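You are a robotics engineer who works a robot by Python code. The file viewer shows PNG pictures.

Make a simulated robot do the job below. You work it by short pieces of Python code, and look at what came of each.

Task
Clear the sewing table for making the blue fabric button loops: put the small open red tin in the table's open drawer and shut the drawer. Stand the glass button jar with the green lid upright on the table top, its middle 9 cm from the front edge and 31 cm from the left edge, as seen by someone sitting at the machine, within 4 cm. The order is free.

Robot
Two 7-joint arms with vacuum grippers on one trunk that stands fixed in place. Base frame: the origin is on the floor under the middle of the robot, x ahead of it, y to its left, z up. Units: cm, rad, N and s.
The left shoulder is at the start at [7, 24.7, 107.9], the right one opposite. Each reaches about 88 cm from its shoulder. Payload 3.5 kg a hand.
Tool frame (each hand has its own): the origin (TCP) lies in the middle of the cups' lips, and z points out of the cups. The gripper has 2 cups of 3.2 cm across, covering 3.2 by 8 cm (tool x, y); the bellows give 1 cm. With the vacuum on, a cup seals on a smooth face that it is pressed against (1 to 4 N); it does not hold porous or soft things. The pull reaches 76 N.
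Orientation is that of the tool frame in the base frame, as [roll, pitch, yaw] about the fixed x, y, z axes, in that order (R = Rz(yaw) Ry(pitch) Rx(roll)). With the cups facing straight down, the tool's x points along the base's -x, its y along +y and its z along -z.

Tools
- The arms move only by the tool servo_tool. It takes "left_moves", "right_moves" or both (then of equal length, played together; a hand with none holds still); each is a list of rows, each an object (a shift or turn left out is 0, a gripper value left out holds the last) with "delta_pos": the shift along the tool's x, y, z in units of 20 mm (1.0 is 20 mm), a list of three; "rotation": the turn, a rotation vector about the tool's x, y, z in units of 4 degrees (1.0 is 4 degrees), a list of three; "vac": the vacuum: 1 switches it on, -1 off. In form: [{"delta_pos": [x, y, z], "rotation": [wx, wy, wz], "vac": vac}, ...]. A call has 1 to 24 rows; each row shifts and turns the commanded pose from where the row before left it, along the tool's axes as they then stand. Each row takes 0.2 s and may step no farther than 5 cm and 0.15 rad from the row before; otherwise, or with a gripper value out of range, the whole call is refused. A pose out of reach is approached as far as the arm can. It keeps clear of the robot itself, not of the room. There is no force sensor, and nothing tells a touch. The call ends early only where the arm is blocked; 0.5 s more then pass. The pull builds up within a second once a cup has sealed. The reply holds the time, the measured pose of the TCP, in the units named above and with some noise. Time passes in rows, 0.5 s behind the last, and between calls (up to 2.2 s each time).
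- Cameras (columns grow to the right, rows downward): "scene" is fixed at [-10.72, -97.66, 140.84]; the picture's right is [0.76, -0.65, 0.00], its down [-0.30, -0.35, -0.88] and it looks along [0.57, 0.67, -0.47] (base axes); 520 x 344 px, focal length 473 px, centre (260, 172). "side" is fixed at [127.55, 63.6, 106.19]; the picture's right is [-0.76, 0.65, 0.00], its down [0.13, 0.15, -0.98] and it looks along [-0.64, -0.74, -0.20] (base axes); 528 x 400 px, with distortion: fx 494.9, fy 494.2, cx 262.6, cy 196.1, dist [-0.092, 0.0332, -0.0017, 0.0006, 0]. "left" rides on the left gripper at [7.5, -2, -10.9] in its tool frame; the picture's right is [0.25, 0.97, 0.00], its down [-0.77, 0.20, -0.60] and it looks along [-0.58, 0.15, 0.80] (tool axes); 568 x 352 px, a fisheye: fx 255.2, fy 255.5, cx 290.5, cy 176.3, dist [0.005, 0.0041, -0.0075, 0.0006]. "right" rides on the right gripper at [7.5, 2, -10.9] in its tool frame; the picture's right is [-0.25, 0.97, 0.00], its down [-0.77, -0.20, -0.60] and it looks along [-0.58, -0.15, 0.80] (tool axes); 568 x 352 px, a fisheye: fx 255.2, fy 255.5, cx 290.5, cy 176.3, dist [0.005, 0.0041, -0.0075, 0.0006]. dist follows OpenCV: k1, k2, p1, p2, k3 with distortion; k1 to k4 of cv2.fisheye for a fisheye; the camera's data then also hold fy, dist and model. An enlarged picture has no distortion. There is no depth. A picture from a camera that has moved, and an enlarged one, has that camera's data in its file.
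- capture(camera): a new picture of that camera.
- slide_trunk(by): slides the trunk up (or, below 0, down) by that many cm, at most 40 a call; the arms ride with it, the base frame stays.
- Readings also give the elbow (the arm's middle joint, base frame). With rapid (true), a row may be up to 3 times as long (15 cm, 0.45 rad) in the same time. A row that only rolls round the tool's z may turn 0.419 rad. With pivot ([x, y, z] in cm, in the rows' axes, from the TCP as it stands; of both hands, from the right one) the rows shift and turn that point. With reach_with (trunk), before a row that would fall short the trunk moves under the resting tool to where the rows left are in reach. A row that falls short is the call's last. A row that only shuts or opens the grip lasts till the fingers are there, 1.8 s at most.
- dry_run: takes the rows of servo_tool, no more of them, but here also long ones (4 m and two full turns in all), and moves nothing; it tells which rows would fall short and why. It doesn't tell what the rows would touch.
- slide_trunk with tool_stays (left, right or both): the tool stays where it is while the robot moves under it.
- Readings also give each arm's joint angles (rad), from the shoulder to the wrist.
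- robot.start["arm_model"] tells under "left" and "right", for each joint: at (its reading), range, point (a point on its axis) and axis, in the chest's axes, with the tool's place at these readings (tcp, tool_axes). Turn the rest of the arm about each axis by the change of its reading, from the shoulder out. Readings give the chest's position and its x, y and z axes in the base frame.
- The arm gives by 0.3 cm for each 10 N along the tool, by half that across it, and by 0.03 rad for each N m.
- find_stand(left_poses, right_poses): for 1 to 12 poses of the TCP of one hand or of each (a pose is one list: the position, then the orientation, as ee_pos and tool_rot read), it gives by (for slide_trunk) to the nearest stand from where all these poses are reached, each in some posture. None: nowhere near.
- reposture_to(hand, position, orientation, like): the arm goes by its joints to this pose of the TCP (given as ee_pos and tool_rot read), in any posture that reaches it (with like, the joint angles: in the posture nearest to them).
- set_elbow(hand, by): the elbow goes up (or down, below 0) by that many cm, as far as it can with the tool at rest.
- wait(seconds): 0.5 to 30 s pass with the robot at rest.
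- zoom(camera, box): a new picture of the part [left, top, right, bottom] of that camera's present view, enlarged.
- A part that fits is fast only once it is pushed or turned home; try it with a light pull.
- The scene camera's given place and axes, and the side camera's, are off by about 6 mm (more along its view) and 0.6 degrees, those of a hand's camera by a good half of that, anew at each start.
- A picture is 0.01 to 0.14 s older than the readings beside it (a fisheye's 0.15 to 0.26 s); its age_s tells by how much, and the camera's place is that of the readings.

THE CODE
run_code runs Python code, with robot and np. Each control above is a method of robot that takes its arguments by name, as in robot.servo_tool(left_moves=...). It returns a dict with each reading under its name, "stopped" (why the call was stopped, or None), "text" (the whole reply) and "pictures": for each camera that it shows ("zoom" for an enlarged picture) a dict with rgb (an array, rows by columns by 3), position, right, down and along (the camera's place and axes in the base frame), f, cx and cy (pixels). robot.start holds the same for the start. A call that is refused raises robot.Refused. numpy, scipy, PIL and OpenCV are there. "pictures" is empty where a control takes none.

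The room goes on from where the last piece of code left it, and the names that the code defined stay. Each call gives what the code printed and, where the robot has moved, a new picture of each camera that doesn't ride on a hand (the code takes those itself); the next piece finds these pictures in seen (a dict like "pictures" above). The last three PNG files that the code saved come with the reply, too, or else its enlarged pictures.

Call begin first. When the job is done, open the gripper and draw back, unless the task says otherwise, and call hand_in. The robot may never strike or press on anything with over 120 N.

Request:
begin()

```text
The code runs in /workdir/runs/start0.
time_s: 0.0
left_ee_pos: [53.82, 5.43, 106.95]
left_tool_rot: [3.141, 0.0, 3.141]
left_joint angles: [2.63, -0.082, 0.557, 1.534, 0.438, -1.087, 0.136]
left_elbow: [26.59, 19.69, 137.61]
right_ee_pos: [47.93, -41.74, 106.17]
right_tool_rot: [3.142, 0.0, 3.139]
right_joint angles: [2.859, 0.195, -0.278, 1.81, 0.19, -0.995, -0.483]
right_elbow: [19.69, -32.42, 140.72]
trunk travel left (down, up): [-57.5, 26.5]
chest position: [0.05, -0.06, 107.94]
chest axes: [[1.0, 0.0002, -0.0001], [-0.0002, 1.0, 0.0001], [0.0001, -0.0001, 1.0]]
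at 0 s; pictures: scene, side
```

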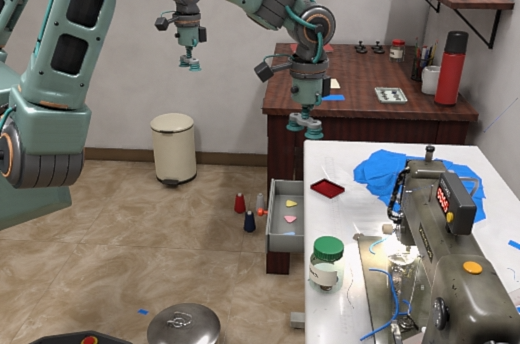

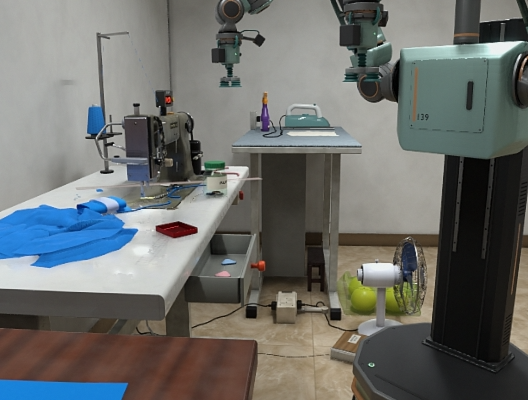

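```python
print(robot.start.keys())
for k,v in robot.start.items():
    if k not in('pictures',): print(k, v)
from PIL import Image
def save(p,name,s=1):
    im=Image.fromarray(p['rgb'])
    if s!=1: im=im.resize((int(im.width*s),int(im.height*s)),Image.LANCZOS)
    im.save(name)
L=robot.capture(camera='left'); R=robot.capture(camera='right')
print(L['pictures']['left'].keys())
for k,v in L['pictures']['left'].items():
    if k!='rgb': print(k,v)
save(L['pictures']['left'],'l.png',2); save(R['pictures']['right'],'r.png',2)
z=robot.zoom(camera='scene',box=[240,130,420,310]); save(z['pictures']['zoom'],'z.png')
print({k:v for k,v in z['pictures']['zoom'].items() if k!='rgb'}, z['pictures']['zoom']['rgb'].shape)
```

```text
dict_keys(['stopped', 'text', 'time_s', 'left_ee_pos', 'left_tool_rot', 'left_joint angles', 'left_elbow', 'right_ee_pos', 'right_tool_rot', 'right_joint angles', 'right_elbow', 'trunk travel left (down, up)', 'chest position', 'chest axes', 'pictures', 'arm_model'])
stopped None
text time_s: 0.0
left_ee_pos: [53.82, 5.43, 106.95]
left_tool_rot: [3.141, 0.0, 3.141]
left_joint angles: [2.63, -0.082, 0.557, 1.534, 0.438, -1.087, 0.136]
left_elbow: [26.59, 19.69, 137.61]
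right_ee_pos: [47.93, -41.74, 106.17]
right_tool_rot: [3.142, 0.0, 3.139]
right_joint angles: [2.859, 0.195, -0.278, 1.81, 0.19, -0.995, -0.483]
right_elbow: [19.69, -32.42, 140.72]
trunk travel left (down, up): [-57.5, 26.5]
chest position: [0.05, -0.06, 107.94]
chest axes: [[1.0, 0.0002, -0.0001], [-0.0002, 1.0, 0.0001], [0.0001, -0.0001, 1.0]]
time_s 0.0
left_ee_pos [53.82, 5.43, 106.95]
left_tool_rot [3.141, 0.0, 3.141]
left_joint angles [2.63, -0.082, 0.557, 1.534, 0.438, -1.087, 0.136]
left_elbow [26.59, 19.69, 137.61]
right_ee_pos [47.93, -41.74, 106.17]
right_tool_rot [3.142, 0.0, 3.139]
right_joint angles [2.859, 0.195, -0.278, 1.81, 0.19, -0.995, -0.483]
right_elbow [19.69, -32.42, 140.72]
trunk travel left (down, up) [-57.5, 26.5]
chest position [0.05, -0.06, 107.94]
chest axes [[1.0, 0.0002, -0.0001], [-0.0002, 1.0, 0.0001], [0.0001, -0.0001, 1.0]]
arm_model {'left': {'at': [2.63073, -0.08238, 0.55624, 1.53432, 0.43843, -1.08769, 0.13596], 'range': [[-1.15192, 2.96706], [-0.40143, 2.56563], [-2.56563, 2.56563], [0.03491, 2.51327], [-1.46608, 1.46608], [-2.00713, 2.00713], [-3.00197, 3.00197]], 'point': [[6.98, 17.43, 0.01], [6.98, 24.68, 0.01], [12.21, 23.81, 9.32], [26.62, 20.12, 29.66], [46.93, 6.38, 21.63], [53.74, 5.45, 18.02], [53.74, 5.45, 12.52]], 'axis': [[0.0, -1.0, 0.0001], [-0.8724, 0.0001, 0.4887], [-0.4871, 0.0821, -0.8695], [0.4947, 0.8464, -0.1972], [0.4606, -0.0629, 0.8854], [-0.135, -0.9908, -0.0001], [0.0003, -0.0002, 1.0]], 'slides': [False, False, False, False, False, False, False], 'tcp': [53.74, 5.45, -0.98], 'tool_axes': [[-1.0, -0.0005, 0.0003], [-0.0005, 1.0, 0.0002], [-0.0003, 0.0002, -1.0]]}, 'right': {'at': [2.85867, 0.196, -0.27803, 1.81043, 0.19094, -0.99571, -0.48433], 'range': [[-1.15192, 2.96706], [-0.40143, 2.56563], [-2.56563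, 2.56563], [0.03491, 2.51327], [-1.46608, 1.46608], [-2.00713, 2.00713], [-3.00197, 3.00197]], 'point': [[6.98, -17.41, 0.01], [6.98, -24.66, 0.01], [9.92, -26.74, 10.11], [19.58, -32.45, 32.67], [42.02, -38.75, 21.6], [47.79, -41.79, 17.38], [47.79, -41.79, 11.88]], 'axis': [[0.0, -1.0, 0.0001], [0.9603, 0.0, -0.279], [0.2736, -0.1947, 0.9419], [0.3159, 0.9432, 0.1032], [-0.4814, 0.253, -0.8392], [-0.4654, -0.8851, 0.0001], [0.0001, -0.0001, -1.0]], 'slides': [False, False, False, False, False, False, False], 'tcp': [47.79, -41.79, -1.62], 'tool_axes': [[-1.0, -0.0002, -0.0001], [-0.0002, 1.0, -0.0001], [0.0001, -0.0001, -1.0]]}}
dict_keys(['position', 'right', 'down', 'along', 'f', 'cx', 'cy', 'fy', 'dist', 'model', 'age_s', 'rgb'])
position [ 46.38   3.52 117.73]
right [-0.2539  0.9672  0.0011]
down [0.7708 0.2017 0.6044]
along [ 0.5844  0.1544 -0.7966]
f 255.2
cx 290.5
cy 176.3
fy 255.5
dist [ 0.005   0.0041 -0.0075  0.0006]
model fisheye
age_s 0.182
{'position': array([-10.72, -97.66, 140.84]), 'right': array([ 0.7611, -0.6486,  0.    ]), 'down': array([-0.3023, -0.3547, -0.8848]), 'along': array([ 0.5739,  0.6734, -0.466 ]), 'f': 903.1, 'cx': 126.2, 'cy': 80.3, 'age_s': 0.049} (344, 520, 3)
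at 0 s; pictures: l.png, r.png, z.png
```

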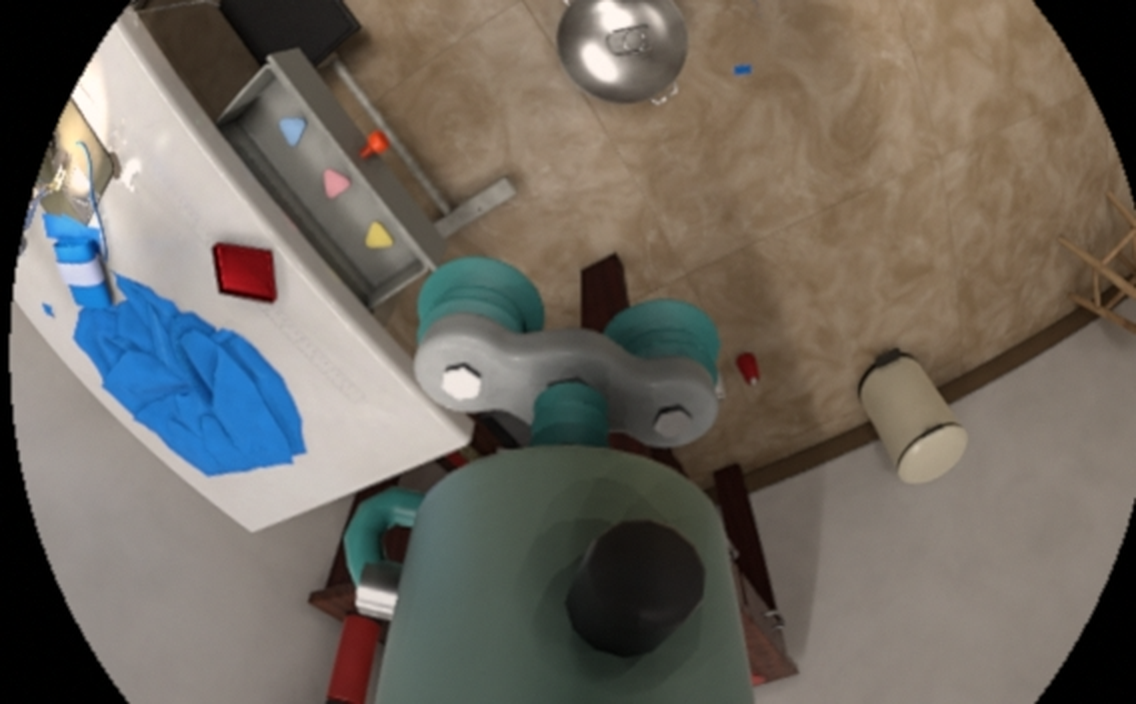

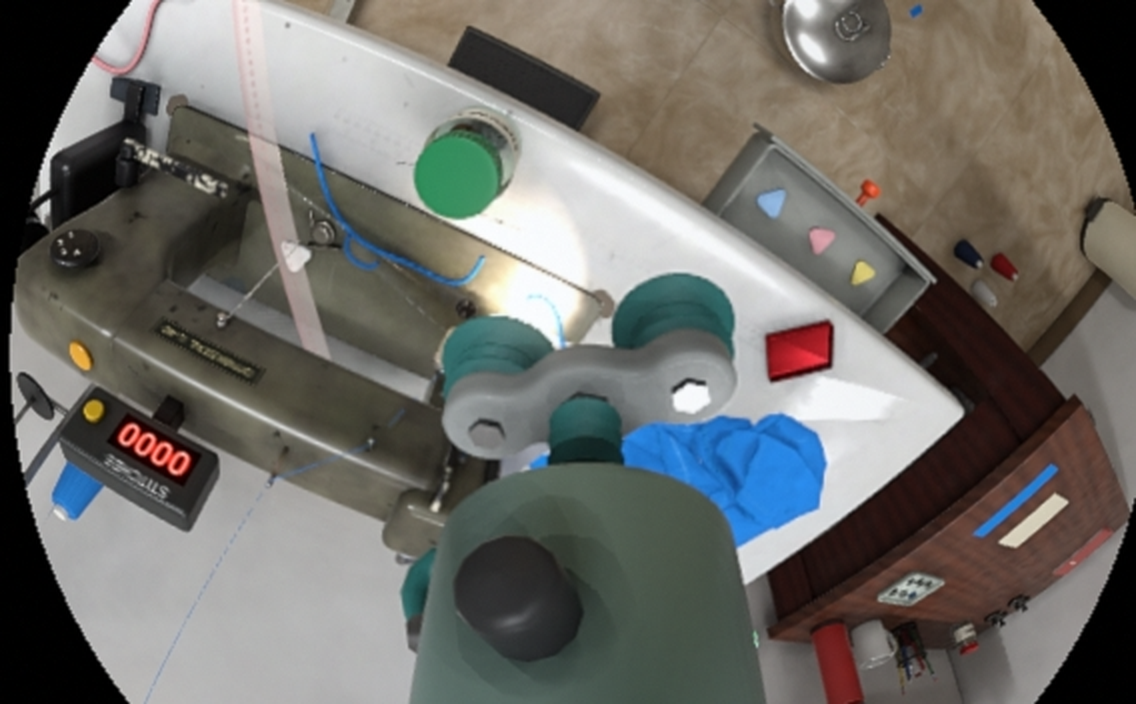

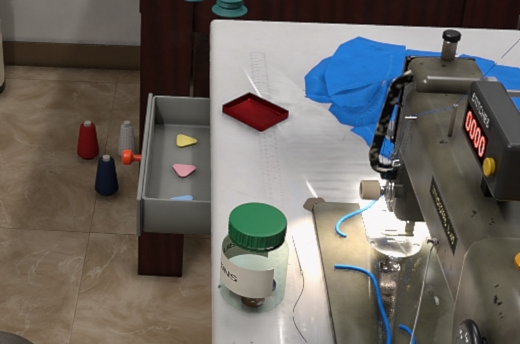

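```python
import cv2
from scipy.spatial.transform import Rotation as Rot
def ray(p,u,v):
    f=p['f']; fy=p.get('fy',f)
    K=np.array([[f,0,p['cx']],[0,fy,p['cy']],[0,0,1.]])
    pt=np.array([[[u,v]]],float)
    m=p.get('model')
    if m=='fisheye':
        x=(u-p['cx'])/f; y=(v-p['cy'])/fy; td=np.hypot(x,y); k=p['dist']; t=td
        for _ in range(30): t=td/(1+k[0]*t**2+k[1]*t**4+k[2]*t**6+k[3]*t**8)
        d=np.array([x/max(td,1e-9)*np.sin(t),y/max(td,1e-9)*np.sin(t),np.cos(t)])
    elif 'dist' in p and p['dist'] is not None:
        x,y=cv2.undistortPoints(pt,K,np.array(p['dist'],float))[0,0]; d=np.array([x,y,1])
    else:
        d=np.array([(u-p['cx'])/f,(v-p['cy'])/fy,1])
    w=d[0]*np.array(p['right'])+d[1]*np.array(p['down'])+d[2]*np.array(p['along'])
    return np.array(p['position'],float), w/np.linalg.norm(w)
def proj(p,X):
    X=np.atleast_2d(np.array(X,float))-np.array(p['position'])
    c=np.stack([X@np.array(p['right']),X@np.array(p['down']),X@np.array(p['along'])],1)
    f=p['f']; fy=p.get('fy',f)
    if p.get('model')=='fisheye':
        r=np.hypot(c[:,0],c[:,1]); t=np.arctan2(r,c[:,2]); k=p['dist']
        td=t*(1+k[0]*t**2+k[1]*t**4+k[2]*t**6+k[3]*t**8)
        x=c[:,0]/r*td; y=c[:,1]/r*td
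    else:
        x=c[:,0]/c[:,2]; y=c[:,1]/c[:,2]
        if 'dist' in p and p['dist'] is not None:
            k1,k2,p1,p2,k3=p['dist']; r2=x*x+y*y; g=1+k1*r2+k2*r2**2+k3*r2**3
            x,y=x*g+2*p1*x*y+p2*(r2+2*x*x), y*g+p1*(r2+2*y*y)+2*p2*x*y
    return np.stack([x*f+p['cx'],y*fy+p['cy']],1)
def onz(p,u,v,z):
    o,d=ray(p,u,v); return o+d*(z-o[2])/d[2]
def tri(*obs):
    A=np.zeros((3,3)); b=np.zeros(3); rs=[]
    for p,u,v in obs:
        o,d=ray(p,u,v); M=np.eye(3)-np.outer(d,d); A+=M; b+=M@o; rs.append((o,M))
    X=np.linalg.solve(A,b)
    return X.round(2), [round(float(np.linalg.norm(M@(X-o))),2) for o,M in rs]
def zoom(cam,box,name,s=2):
    z=robot.zoom(camera=cam,box=box)['pictures']['zoom']; save(z,name,s); return z
np.set_printoptions(precision=2,suppress=True)
L0=L['pictures']['left']; R0=R['pictures']['right']; S0=robot.start['pictures']['scene']; D0=robot.start['pictures']['side']
z1=zoom('scene',[260,160,370,233],'a.png')
z2=zoom('side',[140,200,280,306],'b.png')
z3=zoom('side',[170,140,270,216],'c.png')
print('tin',tri((L0,245/2,271/2),(R0,799/2,350/2),(S0,327,188),(D0,176,229)))
print('corner',tri((L0,472/2,440/2),(R0,963/2,411/2),(S0,305,141),(D0,164,297)))
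print('lid',tri((R0,458/2,175/2),(S0,328.5,245),(D0,214,163)))
print('knob',tri((L0,378/2,143/2),(R0,869/2,190/2),(S0,260.5,212),(D0,261,266)))
```

```text
tin (array([ 74.85, -25.24,  77.52]), [0.56, 0.33, 0.18, 0.45])
corner (array([93.65,  1.89, 76.34]), [0.63, 0.4, 0.51, 0.1])
lid (array([ 47.25, -49.97,  86.58]), [0.32, 0.44, 0.45])
knob (array([ 61.71, -13.3 ,  69.6 ]), [0.24, 0.61, 0.29, 0.22])
at 0 s; pictures: a.png, b.png, c.png
```

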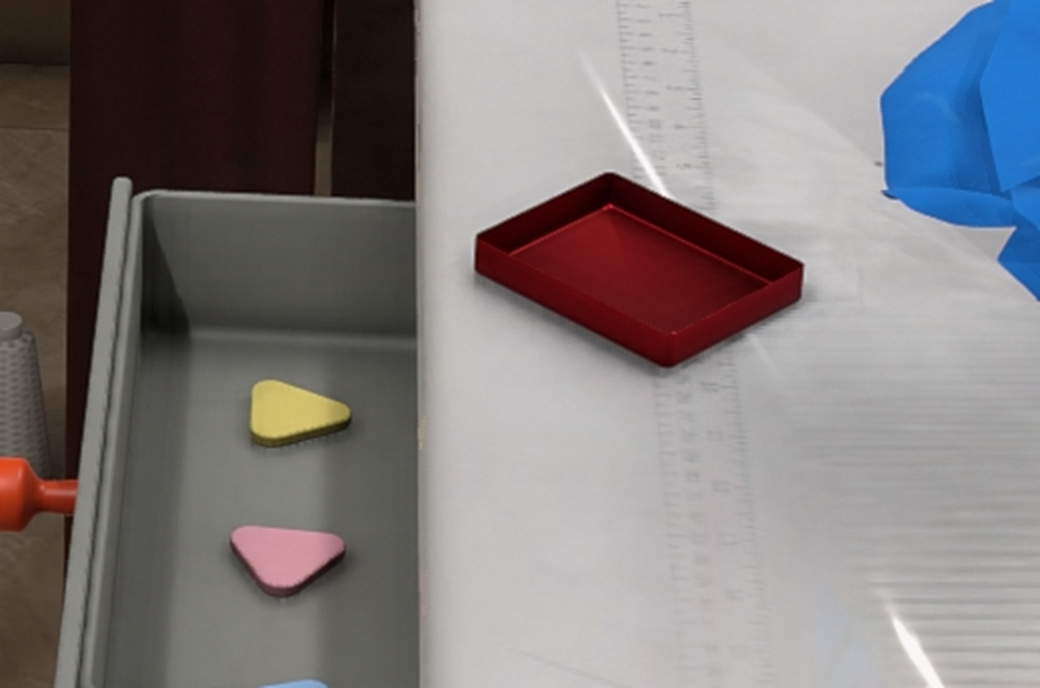

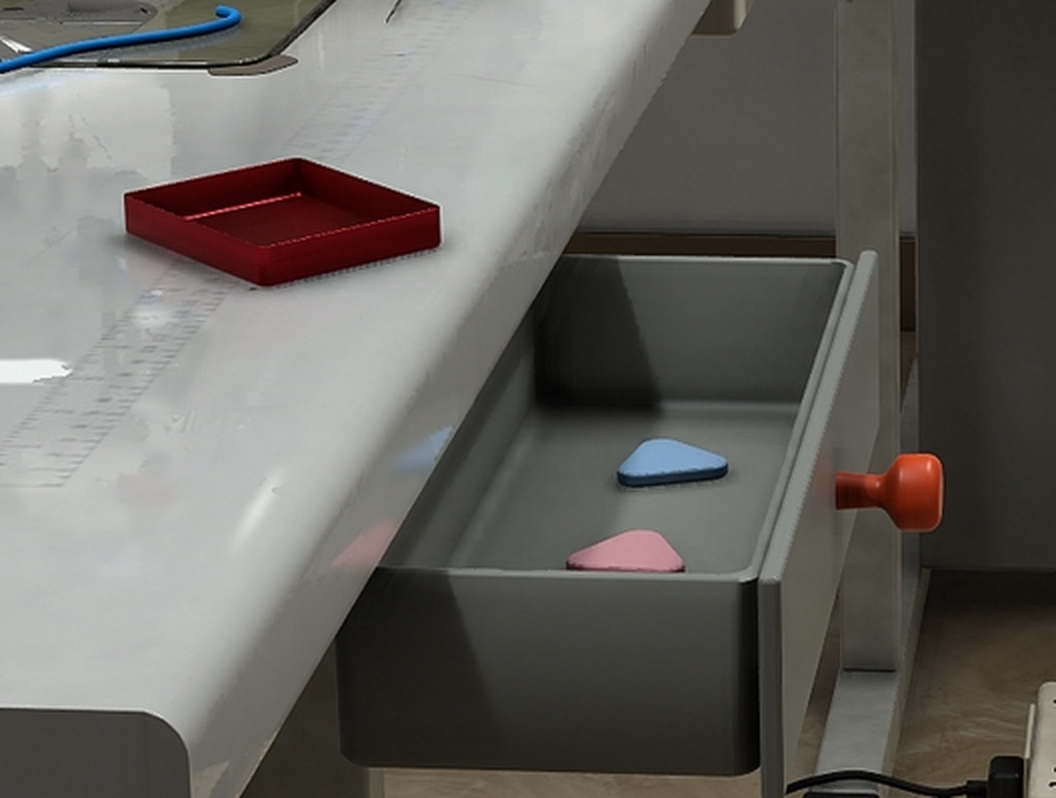

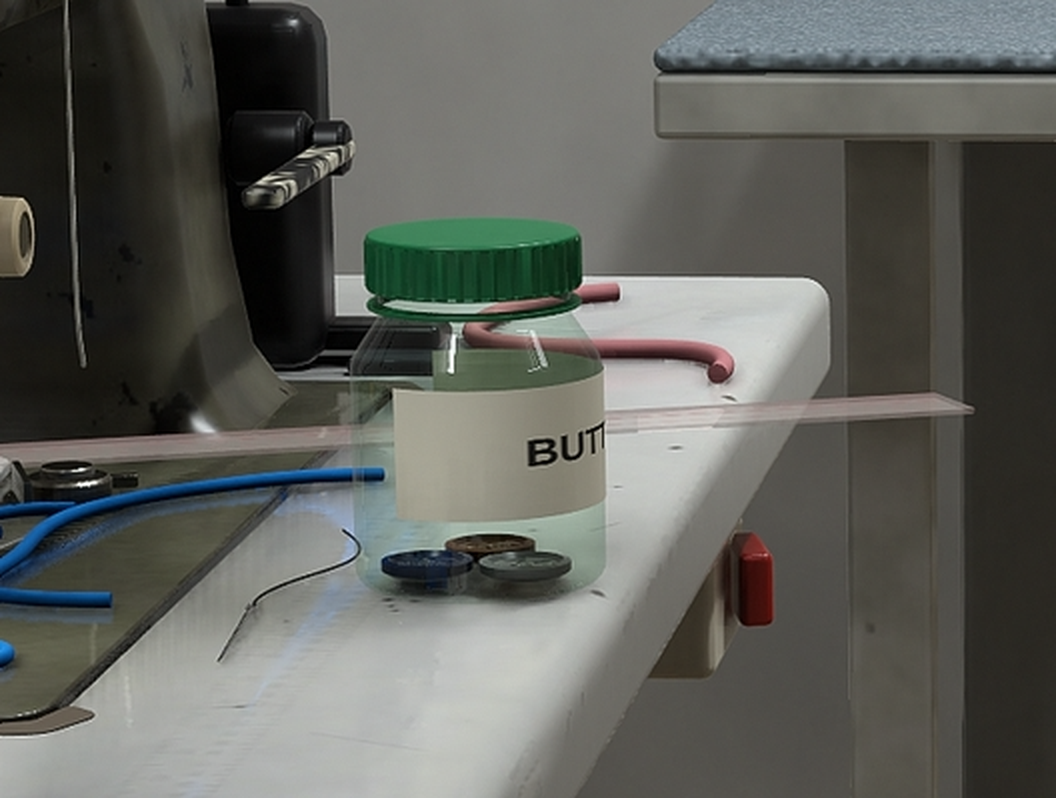

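```python
z4=zoom('left',[90,10,240,160],'a.png')
z5=zoom('right',[340,50,490,200],'b.png')
z6=zoom('side',[0,240,240,400],'c.png')
print(z4['rgb'].shape,z5['rgb'].shape,z6['rgb'].shape)
# tin rim corners: scene z1, side z2
A=[(610,173),(803,265),(668,336),(476,236)]
for a in A: print(onz(z1,a[0]/2,a[1]/2,78.0))
B=[(262,247),(125,192),(297,158),(439,206)]
for a,b in zip(A,B): print(tri((z1,a[0]/2,a[1]/2),(z2,b[0]/2,b[1]/2)))
print('bottom',tri((z1,803/2,296/2),(z2,126/2,233/2)),tri((z1,477/2,272/2),(z2,440/2,245/2)))
```

```text
(568, 568, 3) (568, 568, 3) (399, 528, 3)
[ 77.88 -21.4   78.  ]
[ 78.   -28.69  78.  ]
[ 72.11 -28.87  78.  ]
[ 72.13 -21.48  78.  ]
(array([ 77.64, -21.71,  78.26]), [0.1, 0.1])
(array([ 77.75, -29.04,  78.31]), [0.14, 0.14])
(array([ 71.9 , -29.22,  78.3 ]), [0.14, 0.14])
(array([ 71.76, -21.91,  78.34]), [0.07, 0.07])
bottom (array([ 77.91, -28.94,  77.16]), [0.07, 0.07]) (array([ 71.75, -21.99,  77.18]), [0.03, 0.03])
at 0 s; pictures: a.png, b.png, c.png
```

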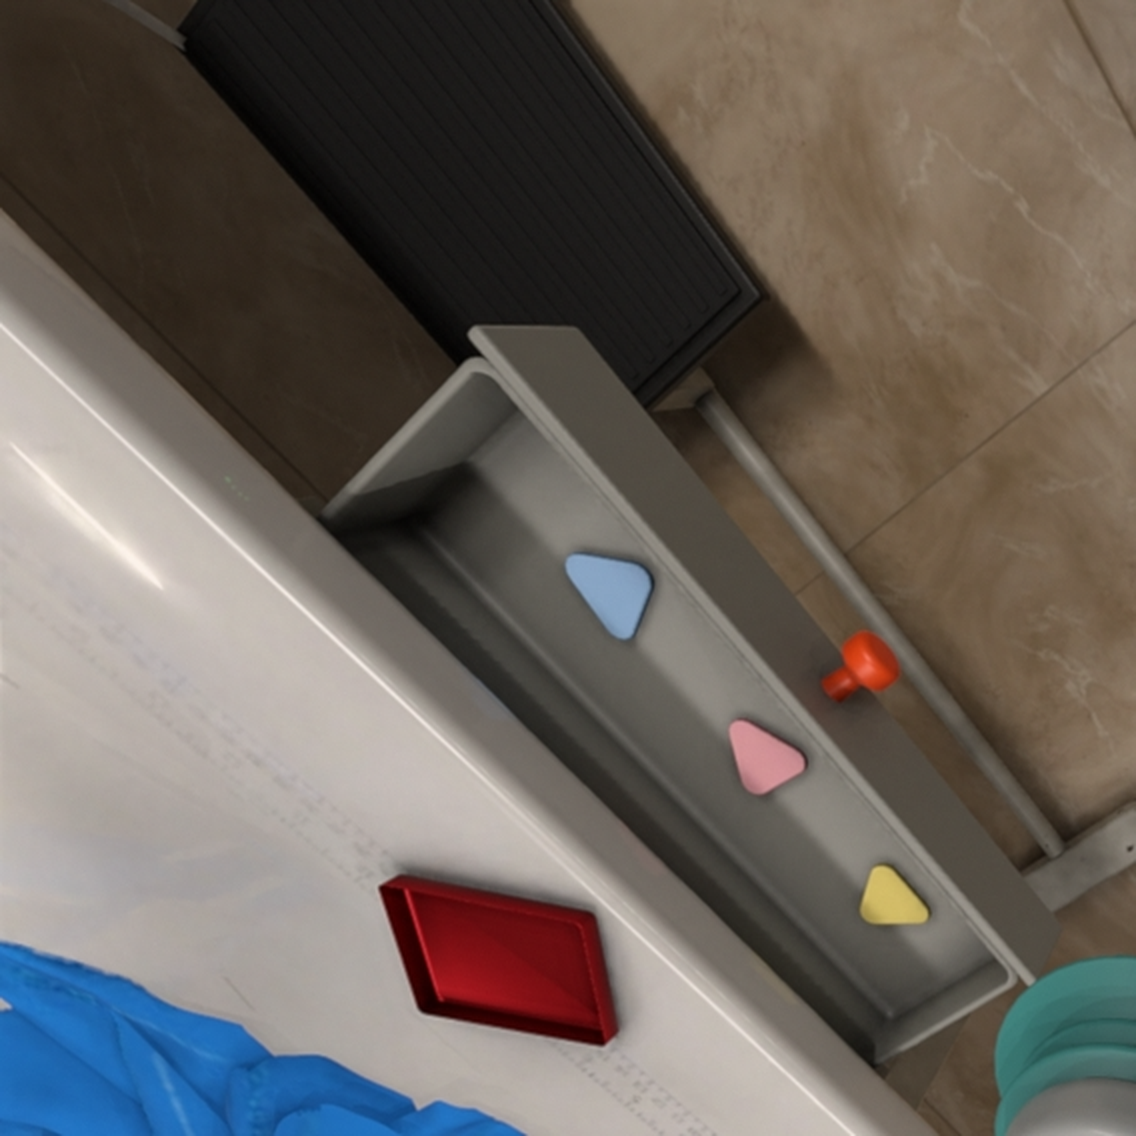

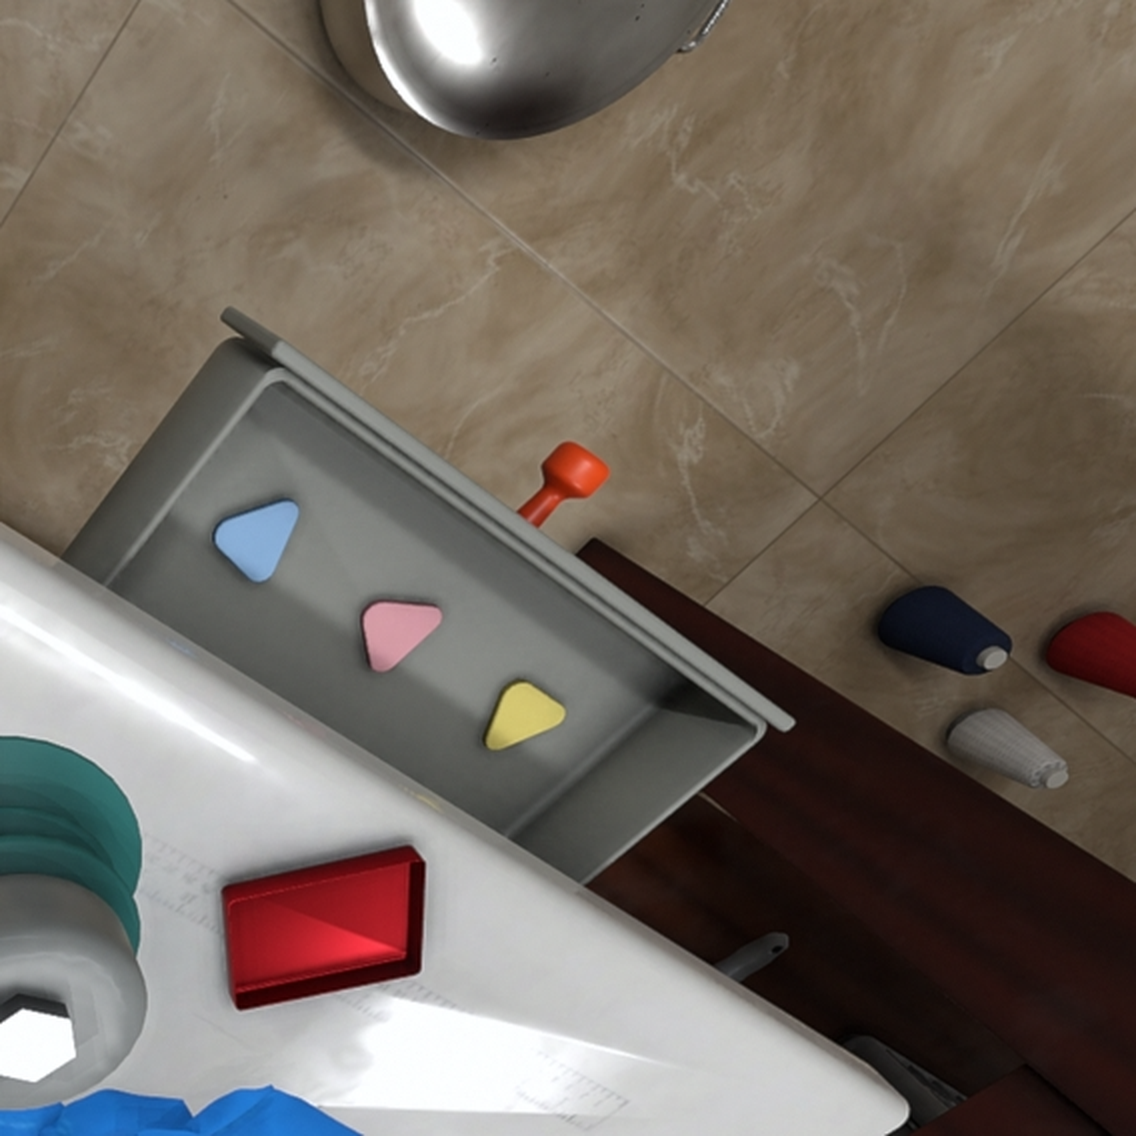

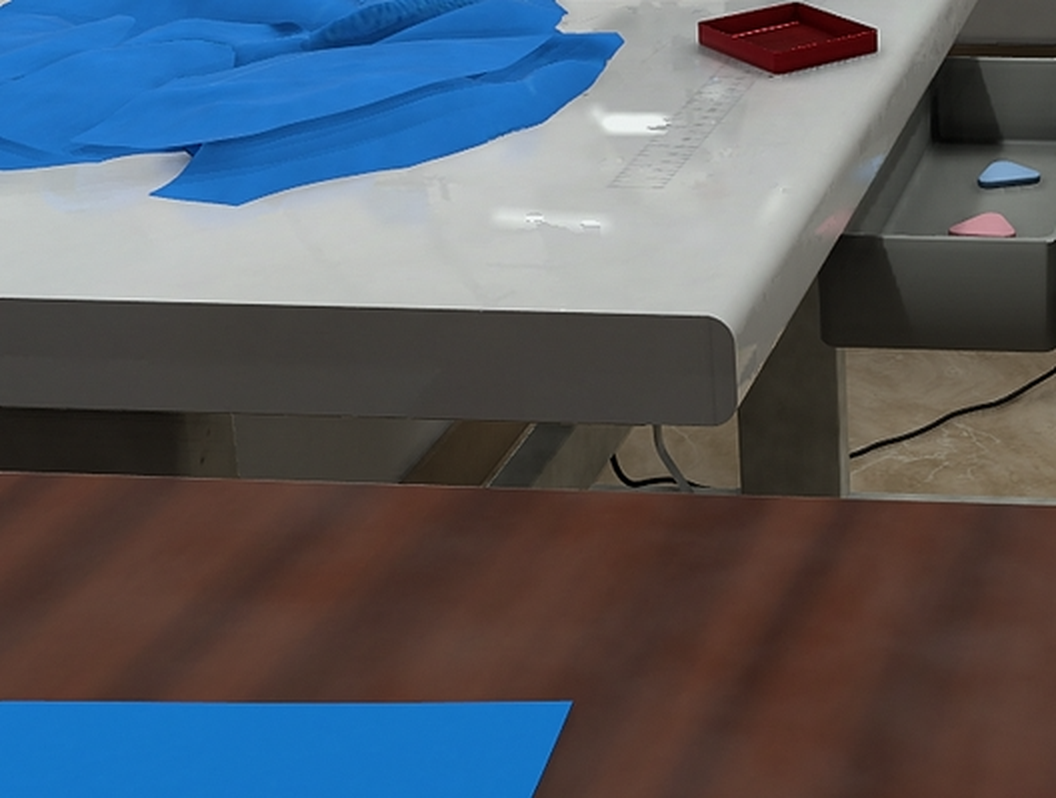

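```python
def T(a,b,c=None,d=None):
    obs=[]
    for p,q in ((z4,a),(z5,b),(z1,c),(z2,d)):
        if q is not None: obs.append((p,q[0]/2,q[1]/2))
    return tri(*obs)
pts={}
pts['blue']=T((612,592),(259,538),None,(672,458))
pts['pink']=T((765,757),(396,631),(287,553),(627,552))
pts['yel']=T((892,899),(521,713),(291,407))
pts['fr_top_R']=T((476,330),(272,349),None,(868,252))
pts['fr_top_L']=T((1030,980),(791,724),(122,180),(770,580))
pts['fr_bot_R']=T((575,326),(228,312))
pts['box_R']=T((474,362),(276,372),None,(847,262))
pts['box_L']=T((1012,978),(762,730),(140,194),(750,577))
pts['knob']=T((872,660),(576,470),None,(917,492))
pts['tin1']=T((612,1040),(421,971),(610,173),(262,247))
pts['tin2']=T((422,1013),(239,1007),(803,265),(125,192))
pts['tin3']=T((381,888),(224,887),(668,336),(297,158))
pts['tin4']=T((595,923),(424,861),(476,236),(439,206))
for k,v in pts.items(): print(k,v)
print('hand only')
for a,b in [((612,1040),(421,971)),((422,1013),(239,1007)),((381,888),(224,887)),((595,923),(424,861))]: print(T(a,b))
e=pts['fr_top_L'][0]-pts['fr_top_R'][0]; print(e,np.degrees(np.arctan2(e[1],e[0])))
# table edges
for u,v in [(416,10),(417,300),(420,680)]: print('front scene',onz(z1,u/2,v/2,76.3))
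for u,v in [(0,297),(700,316)]: print('left side',onz(z6,u/2,v/2,77.1))
```

```text
blue (array([ 62.18, -24.3 ,  67.78]), [0.33, 0.42, 0.28])
pink (array([ 67.78, -18.73,  67.62]), [0.41, 0.41, 0.07, 0.23])
yel (array([ 73.49, -13.  ,  67.42]), [0.28, 0.39, 0.29])
fr_top_R (array([ 53.54, -25.11,  72.5 ]), [0.48, 0.57, 0.42])
fr_top_L (array([73.33, -5.11, 72.38]), [0.25, 0.39, 0.22, 0.08])
fr_bot_R (array([ 53.72, -25.07,  65.93]), [0.33, 0.33])
box_R (array([ 54.41, -25.13,  72.48]), [0.27, 0.4, 0.31])
box_L (array([73.42, -5.96, 72.22]), [0.18, 0.49, 0.22, 0.17])
knob (array([ 61.65, -13.24,  69.56]), [0.29, 0.48, 0.3])
tin1 (array([ 77.72, -21.46,  77.98]), [0.65, 0.26, 0.11, 0.4])
tin2 (array([ 77.93, -28.74,  78.07]), [0.44, 0.19, 0.02, 0.4])
tin3 (array([ 72.04, -28.96,  77.98]), [0.49, 0.5, 0.08, 0.46])
tin4 (array([ 72.06, -21.49,  77.99]), [0.74, 0.45, 0.06, 0.49])
hand only
(array([ 78.1 , -21.41,  77.25]), [0.32, 0.32])
(array([ 78.32, -28.76,  77.42]), [0.11, 0.11])
(array([ 72.52, -29.06,  77.04]), [0.19, 0.19])
(array([ 72.66, -21.47,  76.91]), [0.33, 0.33])
[19.79 20.   -0.12] 45.30238758443433
front scene [83.69 -7.67 76.3 ]
front scene [ 70.37 -20.95  76.3 ]
front scene [ 56.97 -34.38  76.3 ]
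left side [112.92 -16.04  77.1 ]
left side [94.88  1.79 77.1 ]
at 0 s; pictures: none, as the robot has not moved
```

```python
ang=np.radians(45.1)
U=np.array([np.cos(ang),np.sin(ang),0]); V=np.array([np.sin(ang),-np.cos(ang),0]); C=np.array([93.4,2.0,0])
def st(X): X=np.array(X,float); return np.array([-(X-C)@U,(X-C)@V,X[2]])
def xyz(s,t,z): return C-s*U+t*V+np.array([0,0,z])
for k,v in pts.items(): print(k,st(v[0]))
for q in [(425,525),(600,735),(880,1020),(415,535),(870,1030)]: print('back',st(onz(z4,q[0]/2,q[1]/2,66.6)))
for q in [(566,560),(652,578),(628,640),(735,722),(805,762),(758,795),(882,866),(929,912),(863,920)]: print('chalk',st(onz(z4,q[0]/2,q[1]/2,67.1)))
for q in [(214,538),(297,503),(262,582),(365,606),(441,612),(380,671),(520,682),(566,713),(489,749)]: print('chalkR',st(onz(z5,q[0]/2,q[1]/2,67.1)))
for q in [(535,405),(440,560),(800,410)]: print('side floor',st(onz(z2,q[0]/2,q[1]/2,67.2)))
print(st([47.25,-49.97,86.58]))
tin=np.mean([pts['tin%d'%i][0] for i in (1,2,3,4)],0); print(tin,st(tin))
def pose(P,Rm): return list(map(float,P))+list(map(float,Rot.from_matrix(Rm).as_euler('xyz')))
def Rdown(yawdeg):
    # yaw=0: start orientation (tool x = -X, y = +Y); rotate about base z
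    return Rot.from_euler('z',yawdeg,degrees=True).as_matrix()@np.diag([-1.,1,-1])
for hand in ('left','right'):
  for nm,P in (('tin',[75,-25,77]),('drawer',xyz(36.7,-4,67)),('jar',[47.3,-50,86.5]),('goal',xyz(31,9,86.5))):
    for yw in (-90,-45,0,45,90):
        try:
            r=robot.find_stand(**{hand+'_poses':[pose(P,Rdown(yw))]}); print(hand,nm,yw,r['text'][:100])
        except Exception as ex: print(ex)
```

```text
blue [40.67 -3.55 67.78]
pink [32.77 -3.51 67.62]
yel [24.68 -3.51 67.42]
fr_top_R [47.34 -9.1  72.5 ]
fr_top_L [19.2  -9.2  72.38]
fr_bot_R [47.18 -9.   65.93]
box_R [46.74 -8.47 72.48]
box_L [19.74 -8.53 72.22]
knob [ 33.21 -11.73  69.56]
tin1 [27.69  5.45 77.98]
tin2 [32.69 10.74 78.07]
tin3 [37.01  6.72 77.98]
tin4 [31.7   1.46 77.99]
back [46.11  1.33 66.6 ]
back [37.1   2.36 66.6 ]
back [19.87  2.23 66.6 ]
back [46.11  2.03 66.6 ]
back [19.69  3.15 66.6 ]
chalk [42.29 -2.83 67.1 ]
chalk [40.06 -5.33 67.1 ]
chalk [39.   -2.45 67.1 ]
chalk [34.36 -3.69 67.1 ]
chalk [31.54 -5.04 67.1 ]
chalk [31.58 -2.   67.1 ]
chalk [26.15 -4.46 67.1 ]
chalk [23.23 -4.73 67.1 ]
chalk [24.58 -1.58 67.1 ]
chalkR [42.01 -2.15 67.1 ]
chalkR [40.12 -4.9  67.1 ]
chalkR [38.98 -1.77 67.1 ]
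chalkR [34.46 -3.19 67.1 ]
chalkR [31.47 -4.62 67.1 ]
chalkR [31.63 -1.4  67.1 ]
chalkR [25.9  -4.13 67.1 ]
chalkR [22.87 -4.15 67.1 ]
chalkR [24.37 -1.17 67.1 ]
side floor [47.86  1.84 67.2 ]
side floor [33.49  2.14 67.2 ]
side floor [47.97 -7.01 67.2 ]
[69.39  3.99 86.58]
[ 74.94 -25.16  78.01] [32.27  6.1  78.01]
left tin -90 by: None
left tin -45 by: None
left tin 0 by: None
left tin 45 by: None
left tin 90 by: None
left drawer -90 by: None
left drawer -45 by: None
left drawer 0 by: None
left drawer 45 by: None
left drawer 90 by: None
left jar -90 by: None
left jar -45 by: None
left jar 0 by: None
left jar 45 by: None
left jar 90 by: None
left goal -90 by: None
left goal -45 by: None
left goal 0 by: None
left goal 45 by: None
left goal 90 by: None
right tin -90 by: None
right tin -45 by: None
right tin 0 by: None
right tin 45 by: None
right tin 90 by: None
right drawer -90 by: -20.0
right drawer -45 by: -20.0
right drawer 0 by: -20.0
right drawer 45 by: -20.0
right drawer 90 by: -20.0
right jar -90 by: 0.0
right jar -45 by: 0.0
right jar 0 by: 0.0
right jar 45 by: 0.0
right jar 90 by: 0.0
right goal -90 by: None
right goal -45 by: None
right goal 0 by: None
right goal 45 by: None
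right goal 90 by: None
at 0 s; pictures: scene, side
```

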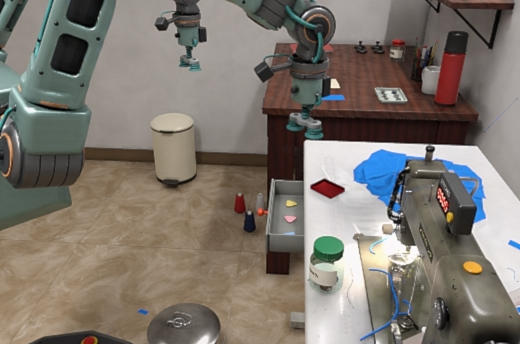

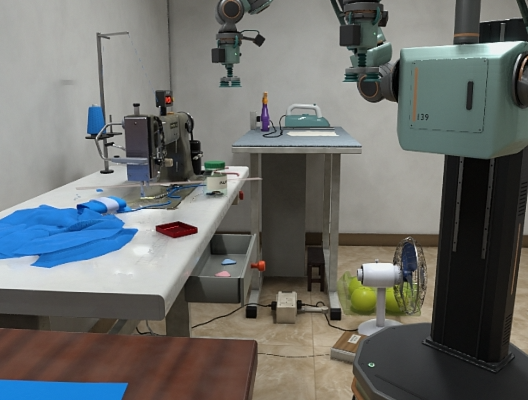

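```python
AM=robot.start['arm_model']
def fk(hand,q,chest=np.array([0.05,-0.06,107.94]),allp=False):
    m=AM[hand]; Rm=np.eye(3); t=np.zeros(3); P=[]
    for i in range(7):
        a=np.array(m['axis'][i]); a=a/np.linalg.norm(a); p=np.array(m['point'][i])
        P.append(Rm@p+t+chest)
        Ri=Rot.from_rotvec(a*(q[i]-m['at'][i])).as_matrix()
        t=t+Rm@(p-Ri@p); Rm=Rm@Ri
    tcp=Rm@np.array(m['tcp'])+t+chest; Rt=Rm@np.array(m['tool_axes']).T
    return (tcp,Rt,np.array(P)) if allp else (tcp,Rt)
from scipy.optimize import minimize
m=AM['right']; P=np.array(m['point']); print(np.linalg.norm(np.diff(P,axis=0),axis=1))
def maxreach(hand,dirv,Rt,n=12):
    best=None; m=AM[hand]; rg=np.array(m['range'])
    for k in range(n):
        q0=rg[:,0]+np.random.rand(7)*(rg[:,1]-rg[:,0]) if k else np.array(m['at'])
        cons=[{'type':'eq','fun':lambda q:Rot.from_matrix(Rt.T@fk(hand,q)[1]).as_rotvec()}]
        r=minimize(lambda q:-fk(hand,q)[0]@dirv/50,q0,bounds=rg,constraints=cons,method='SLSQP')
        if r.success and (best is None or r.fun<best.fun): best=r
    return best.x,fk(hand,best.x)[0]
print(maxreach('right',np.array([1.,0,0]),Rdown(90),5))
for z in (77,86.5):
  for x in (70,71,72,73,74,75,76):
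    print(z,x,[robot.find_stand(right_poses=[pose([x,-25.5,z],Rdown(yw))])['text'] for yw in (-90,0,90)])
```

```text
[ 7.25 10.72 25.2  25.8   7.77  5.5 ]
(array([ 1.66,  0.  ,  0.  ,  0.18, -0.  , -1.48, -1.57]), array([ 76.42, -24.72,  88.95]))
77 70 ['by: -10.0', 'by: -10.0', 'by: -10.0']
77 71 ['by: -10.0', 'by: -10.0', 'by: -10.0']
77 72 ['by: -10.0', 'by: -10.0', 'by: -10.0']
77 73 ['by: None', 'by: None', 'by: None']
77 74 ['by: None', 'by: None', 'by: None']
77 75 ['by: None', 'by: None', 'by: None']
77 76 ['by: None', 'by: None', 'by: None']
86.5 70 ['by: 0.0', 'by: 0.0', 'by: 0.0']
86.5 71 ['by: 0.0', 'by: 0.0', 'by: 0.0']
86.5 72 ['by: 0.0', 'by: 0.0', 'by: 0.0']
86.5 73 ['by: None', 'by: None', 'by: None']
86.5 74 ['by: None', 'by: None', 'by: None']
86.5 75 ['by: None', 'by: None', 'by: None']
86.5 76 ['by: None', 'by: None', 'by: None']
at 0 s; pictures: scene, side
```

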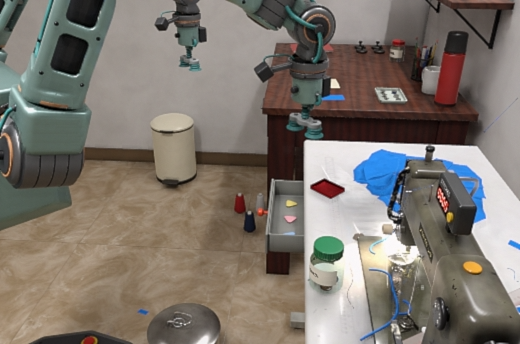

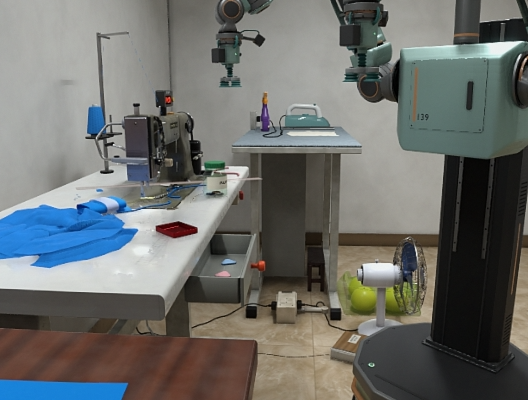

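```python
g1=zoom('side',[170,0,300,98],'a.png')
g2=zoom('scene',[240,40,390,150],'b.png')
g3=zoom('side',[300,0,430,98],'c.png')
print(proj(g1,[[47.93,-41.74,106.17],[47.93,-41.74,116.17]])*2)
print(proj(g2,[[47.93,-41.74,106.17],[47.93,-41.74,116.17]])*2)
print(proj(g3,[[53.82,5.43,106.95],[53.82,5.43,116.95]])*2)
```

```text
[[486.88 765.85]
 [482.66 450.78]]
[[458.77 592.84]
 [474.69 263.95]]
[[472.8  732.16]
 [490.38 281.99]]
at 0 s; pictures: a.png, b.png, c.png
```

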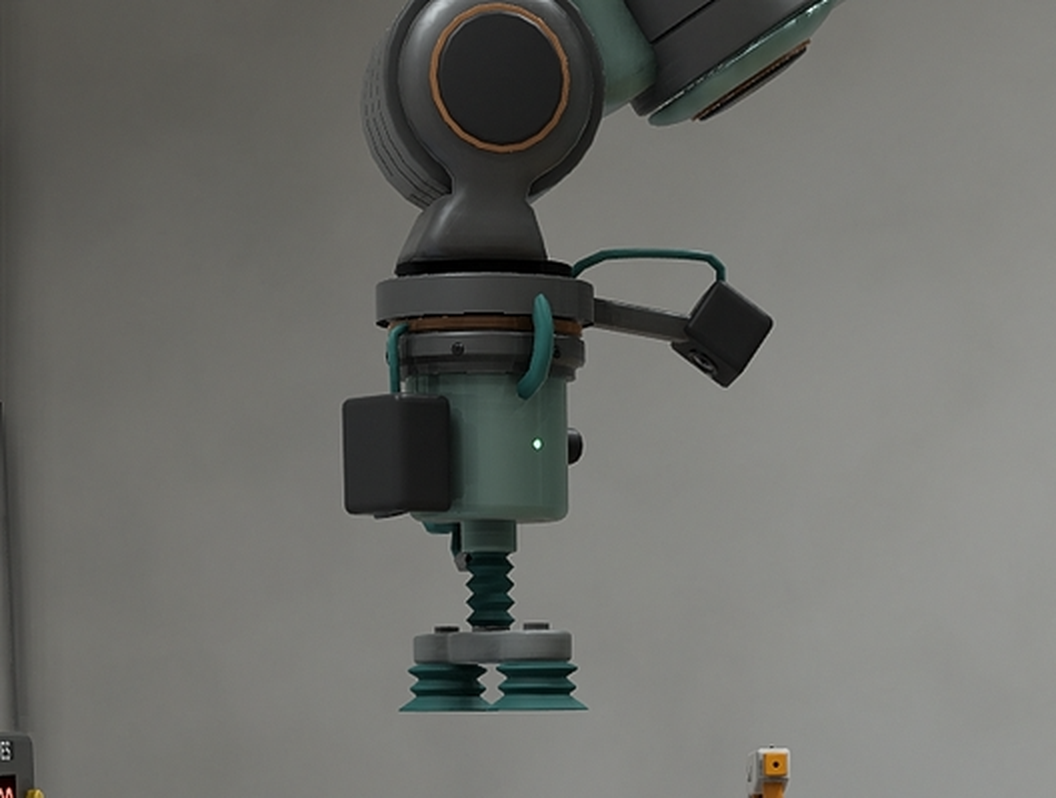

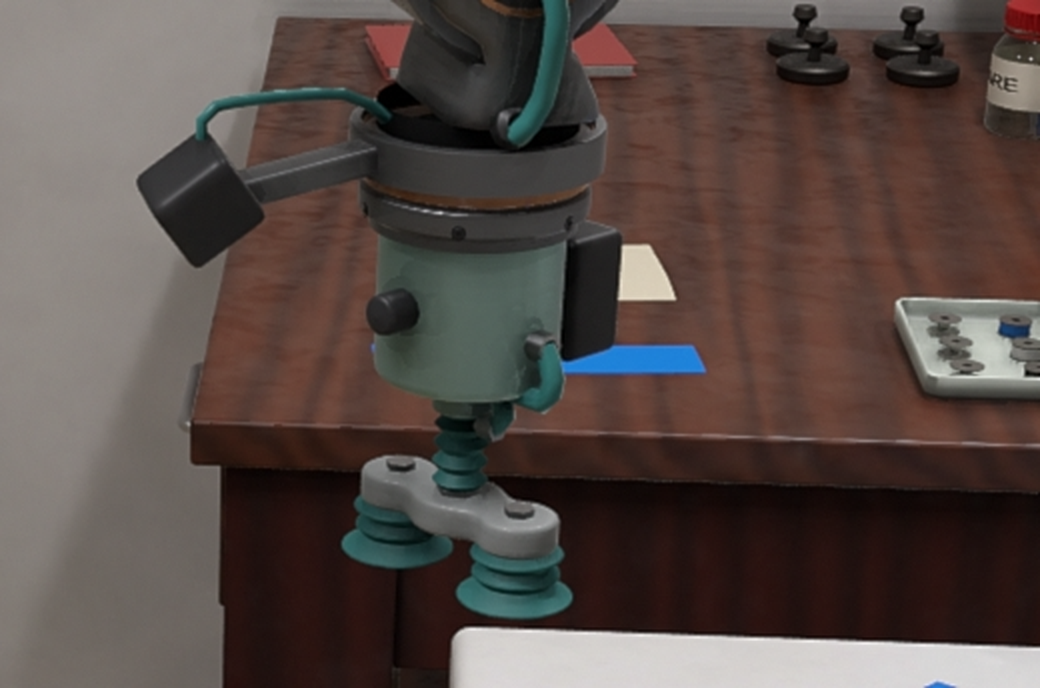

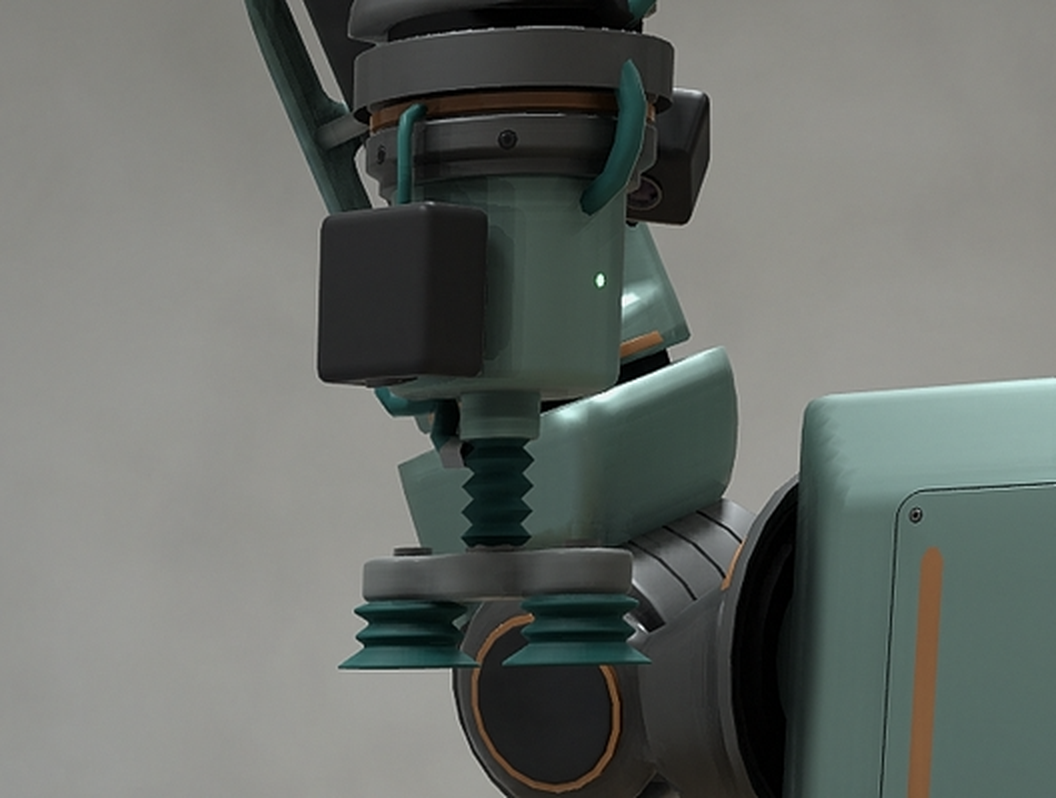

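```python
state={}
def upd(r):
    for k in r:
        if k not in('pictures','text'): state[k]=r[k]
    return r
upd(robot.start)
def cur(h): return np.array(state[h+'_ee_pos'],float), Rot.from_euler('xyz',state[h+'_tool_rot']).as_matrix()
def mkrows(P0,R0_,P1,R1,step=2.5,astep=0.1,n=None):
    P1=np.array(P1,float); rv=Rot.from_matrix(R0_.T@R1).as_rotvec()
    if n is None: n=int(max(1,np.ceil(np.linalg.norm(P1-P0)/step),np.ceil(np.linalg.norm(rv)/astep)))
    rows=[]
    for i in range(n):
        Ri=R0_@Rot.from_rotvec(rv*i/n).as_matrix()
        rows.append({'delta_pos':[float(x) for x in Ri.T@(P1-P0)/n/2.0],'rotation':[float(x) for x in rv/n/np.radians(4)]})
    return rows
def rep(h,P1=None,R1=None):
    P,Rm=cur(h); s='%s pos %s st %s'%(h,P,st(P))
    if P1 is not None: s+=' err %s aerr %.1f'%(P-np.array(P1),np.degrees(Rot.from_matrix(R1.T@Rm).magnitude()))
    print(s,'q',np.array(state[h+'_joint angles']),'chest',state['chest position'][2],'stopped',state.get('stopped'))
def go(h,P1,R1=None,step=2.5,astep=0.1,quiet=False,**kw):
    P0,R0_=cur(h)
    if R1 is None: R1=R0_
    rows=mkrows(P0,R0_,P1,R1,step,astep)
    for i in range(0,len(rows),24):
        r=upd(robot.servo_tool(**{h+'_moves':rows[i:i+24]},**kw))
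        if r['stopped']: print(r['text']); break
    if not quiet: rep(h,P1,R1)
    return r
def dry(h,P1,R1):
    P0,R0_=cur(h); rows=mkrows(P0,R0_,P1,R1,4.5,0.14)
    print(robot.dry_run(**{h+'_moves':rows[:24]})['text'])
def cap(cam,name=None,s=2):
    p=robot.capture(camera=cam)['pictures'][cam]
    if cam in('left','right'): p['hand']=cur(cam)
    if name: save(p,name,s)
    return p
r=go('right',xyz(40,-6,100),Rdown(-45))
print(r['text'])
robot.wait(seconds=0.5)
V1=cap('right','a.png')
```

```text
right pos [ 60.77 -22.05 100.08] st [ 40.07  -6.14 100.08] err [-0.15  0.05  0.08] aerr 0.3 q [ 2.47  0.08  0.26  1.47  0.42 -0.98  0.59] chest 107.93 stopped None
time_s: 2.5
left_ee_pos: [53.86, 5.47, 106.91]
left_tool_rot: [3.141, 0.0, 3.141]
left_joint angles: [2.63, -0.082, 0.555, 1.534, 0.438, -1.087, 0.136]
left_elbow: [26.77, 19.92, 137.87]
right_ee_pos: [60.77, -22.05, 100.08]
right_tool_rot: [-3.138, -0.001, 2.36]
right_joint angles: [2.466, 0.084, 0.264, 1.473, 0.417, -0.984, 0.586]
right_elbow: [31.93, -26.76, 133.9]
right joints allow a turn about the tool's z of: [2.967, -4.363]
trunk travel left (down, up): [-57.5, 26.5]
chest position: [0.07, -0.01, 107.93]
chest axes: [[1.0, 0.0, -0.0004], [0.0, 1.0, -0.0004], [0.0004, 0.0004, 1.0]]
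at 3 s; pictures: scene, side, a.png
```

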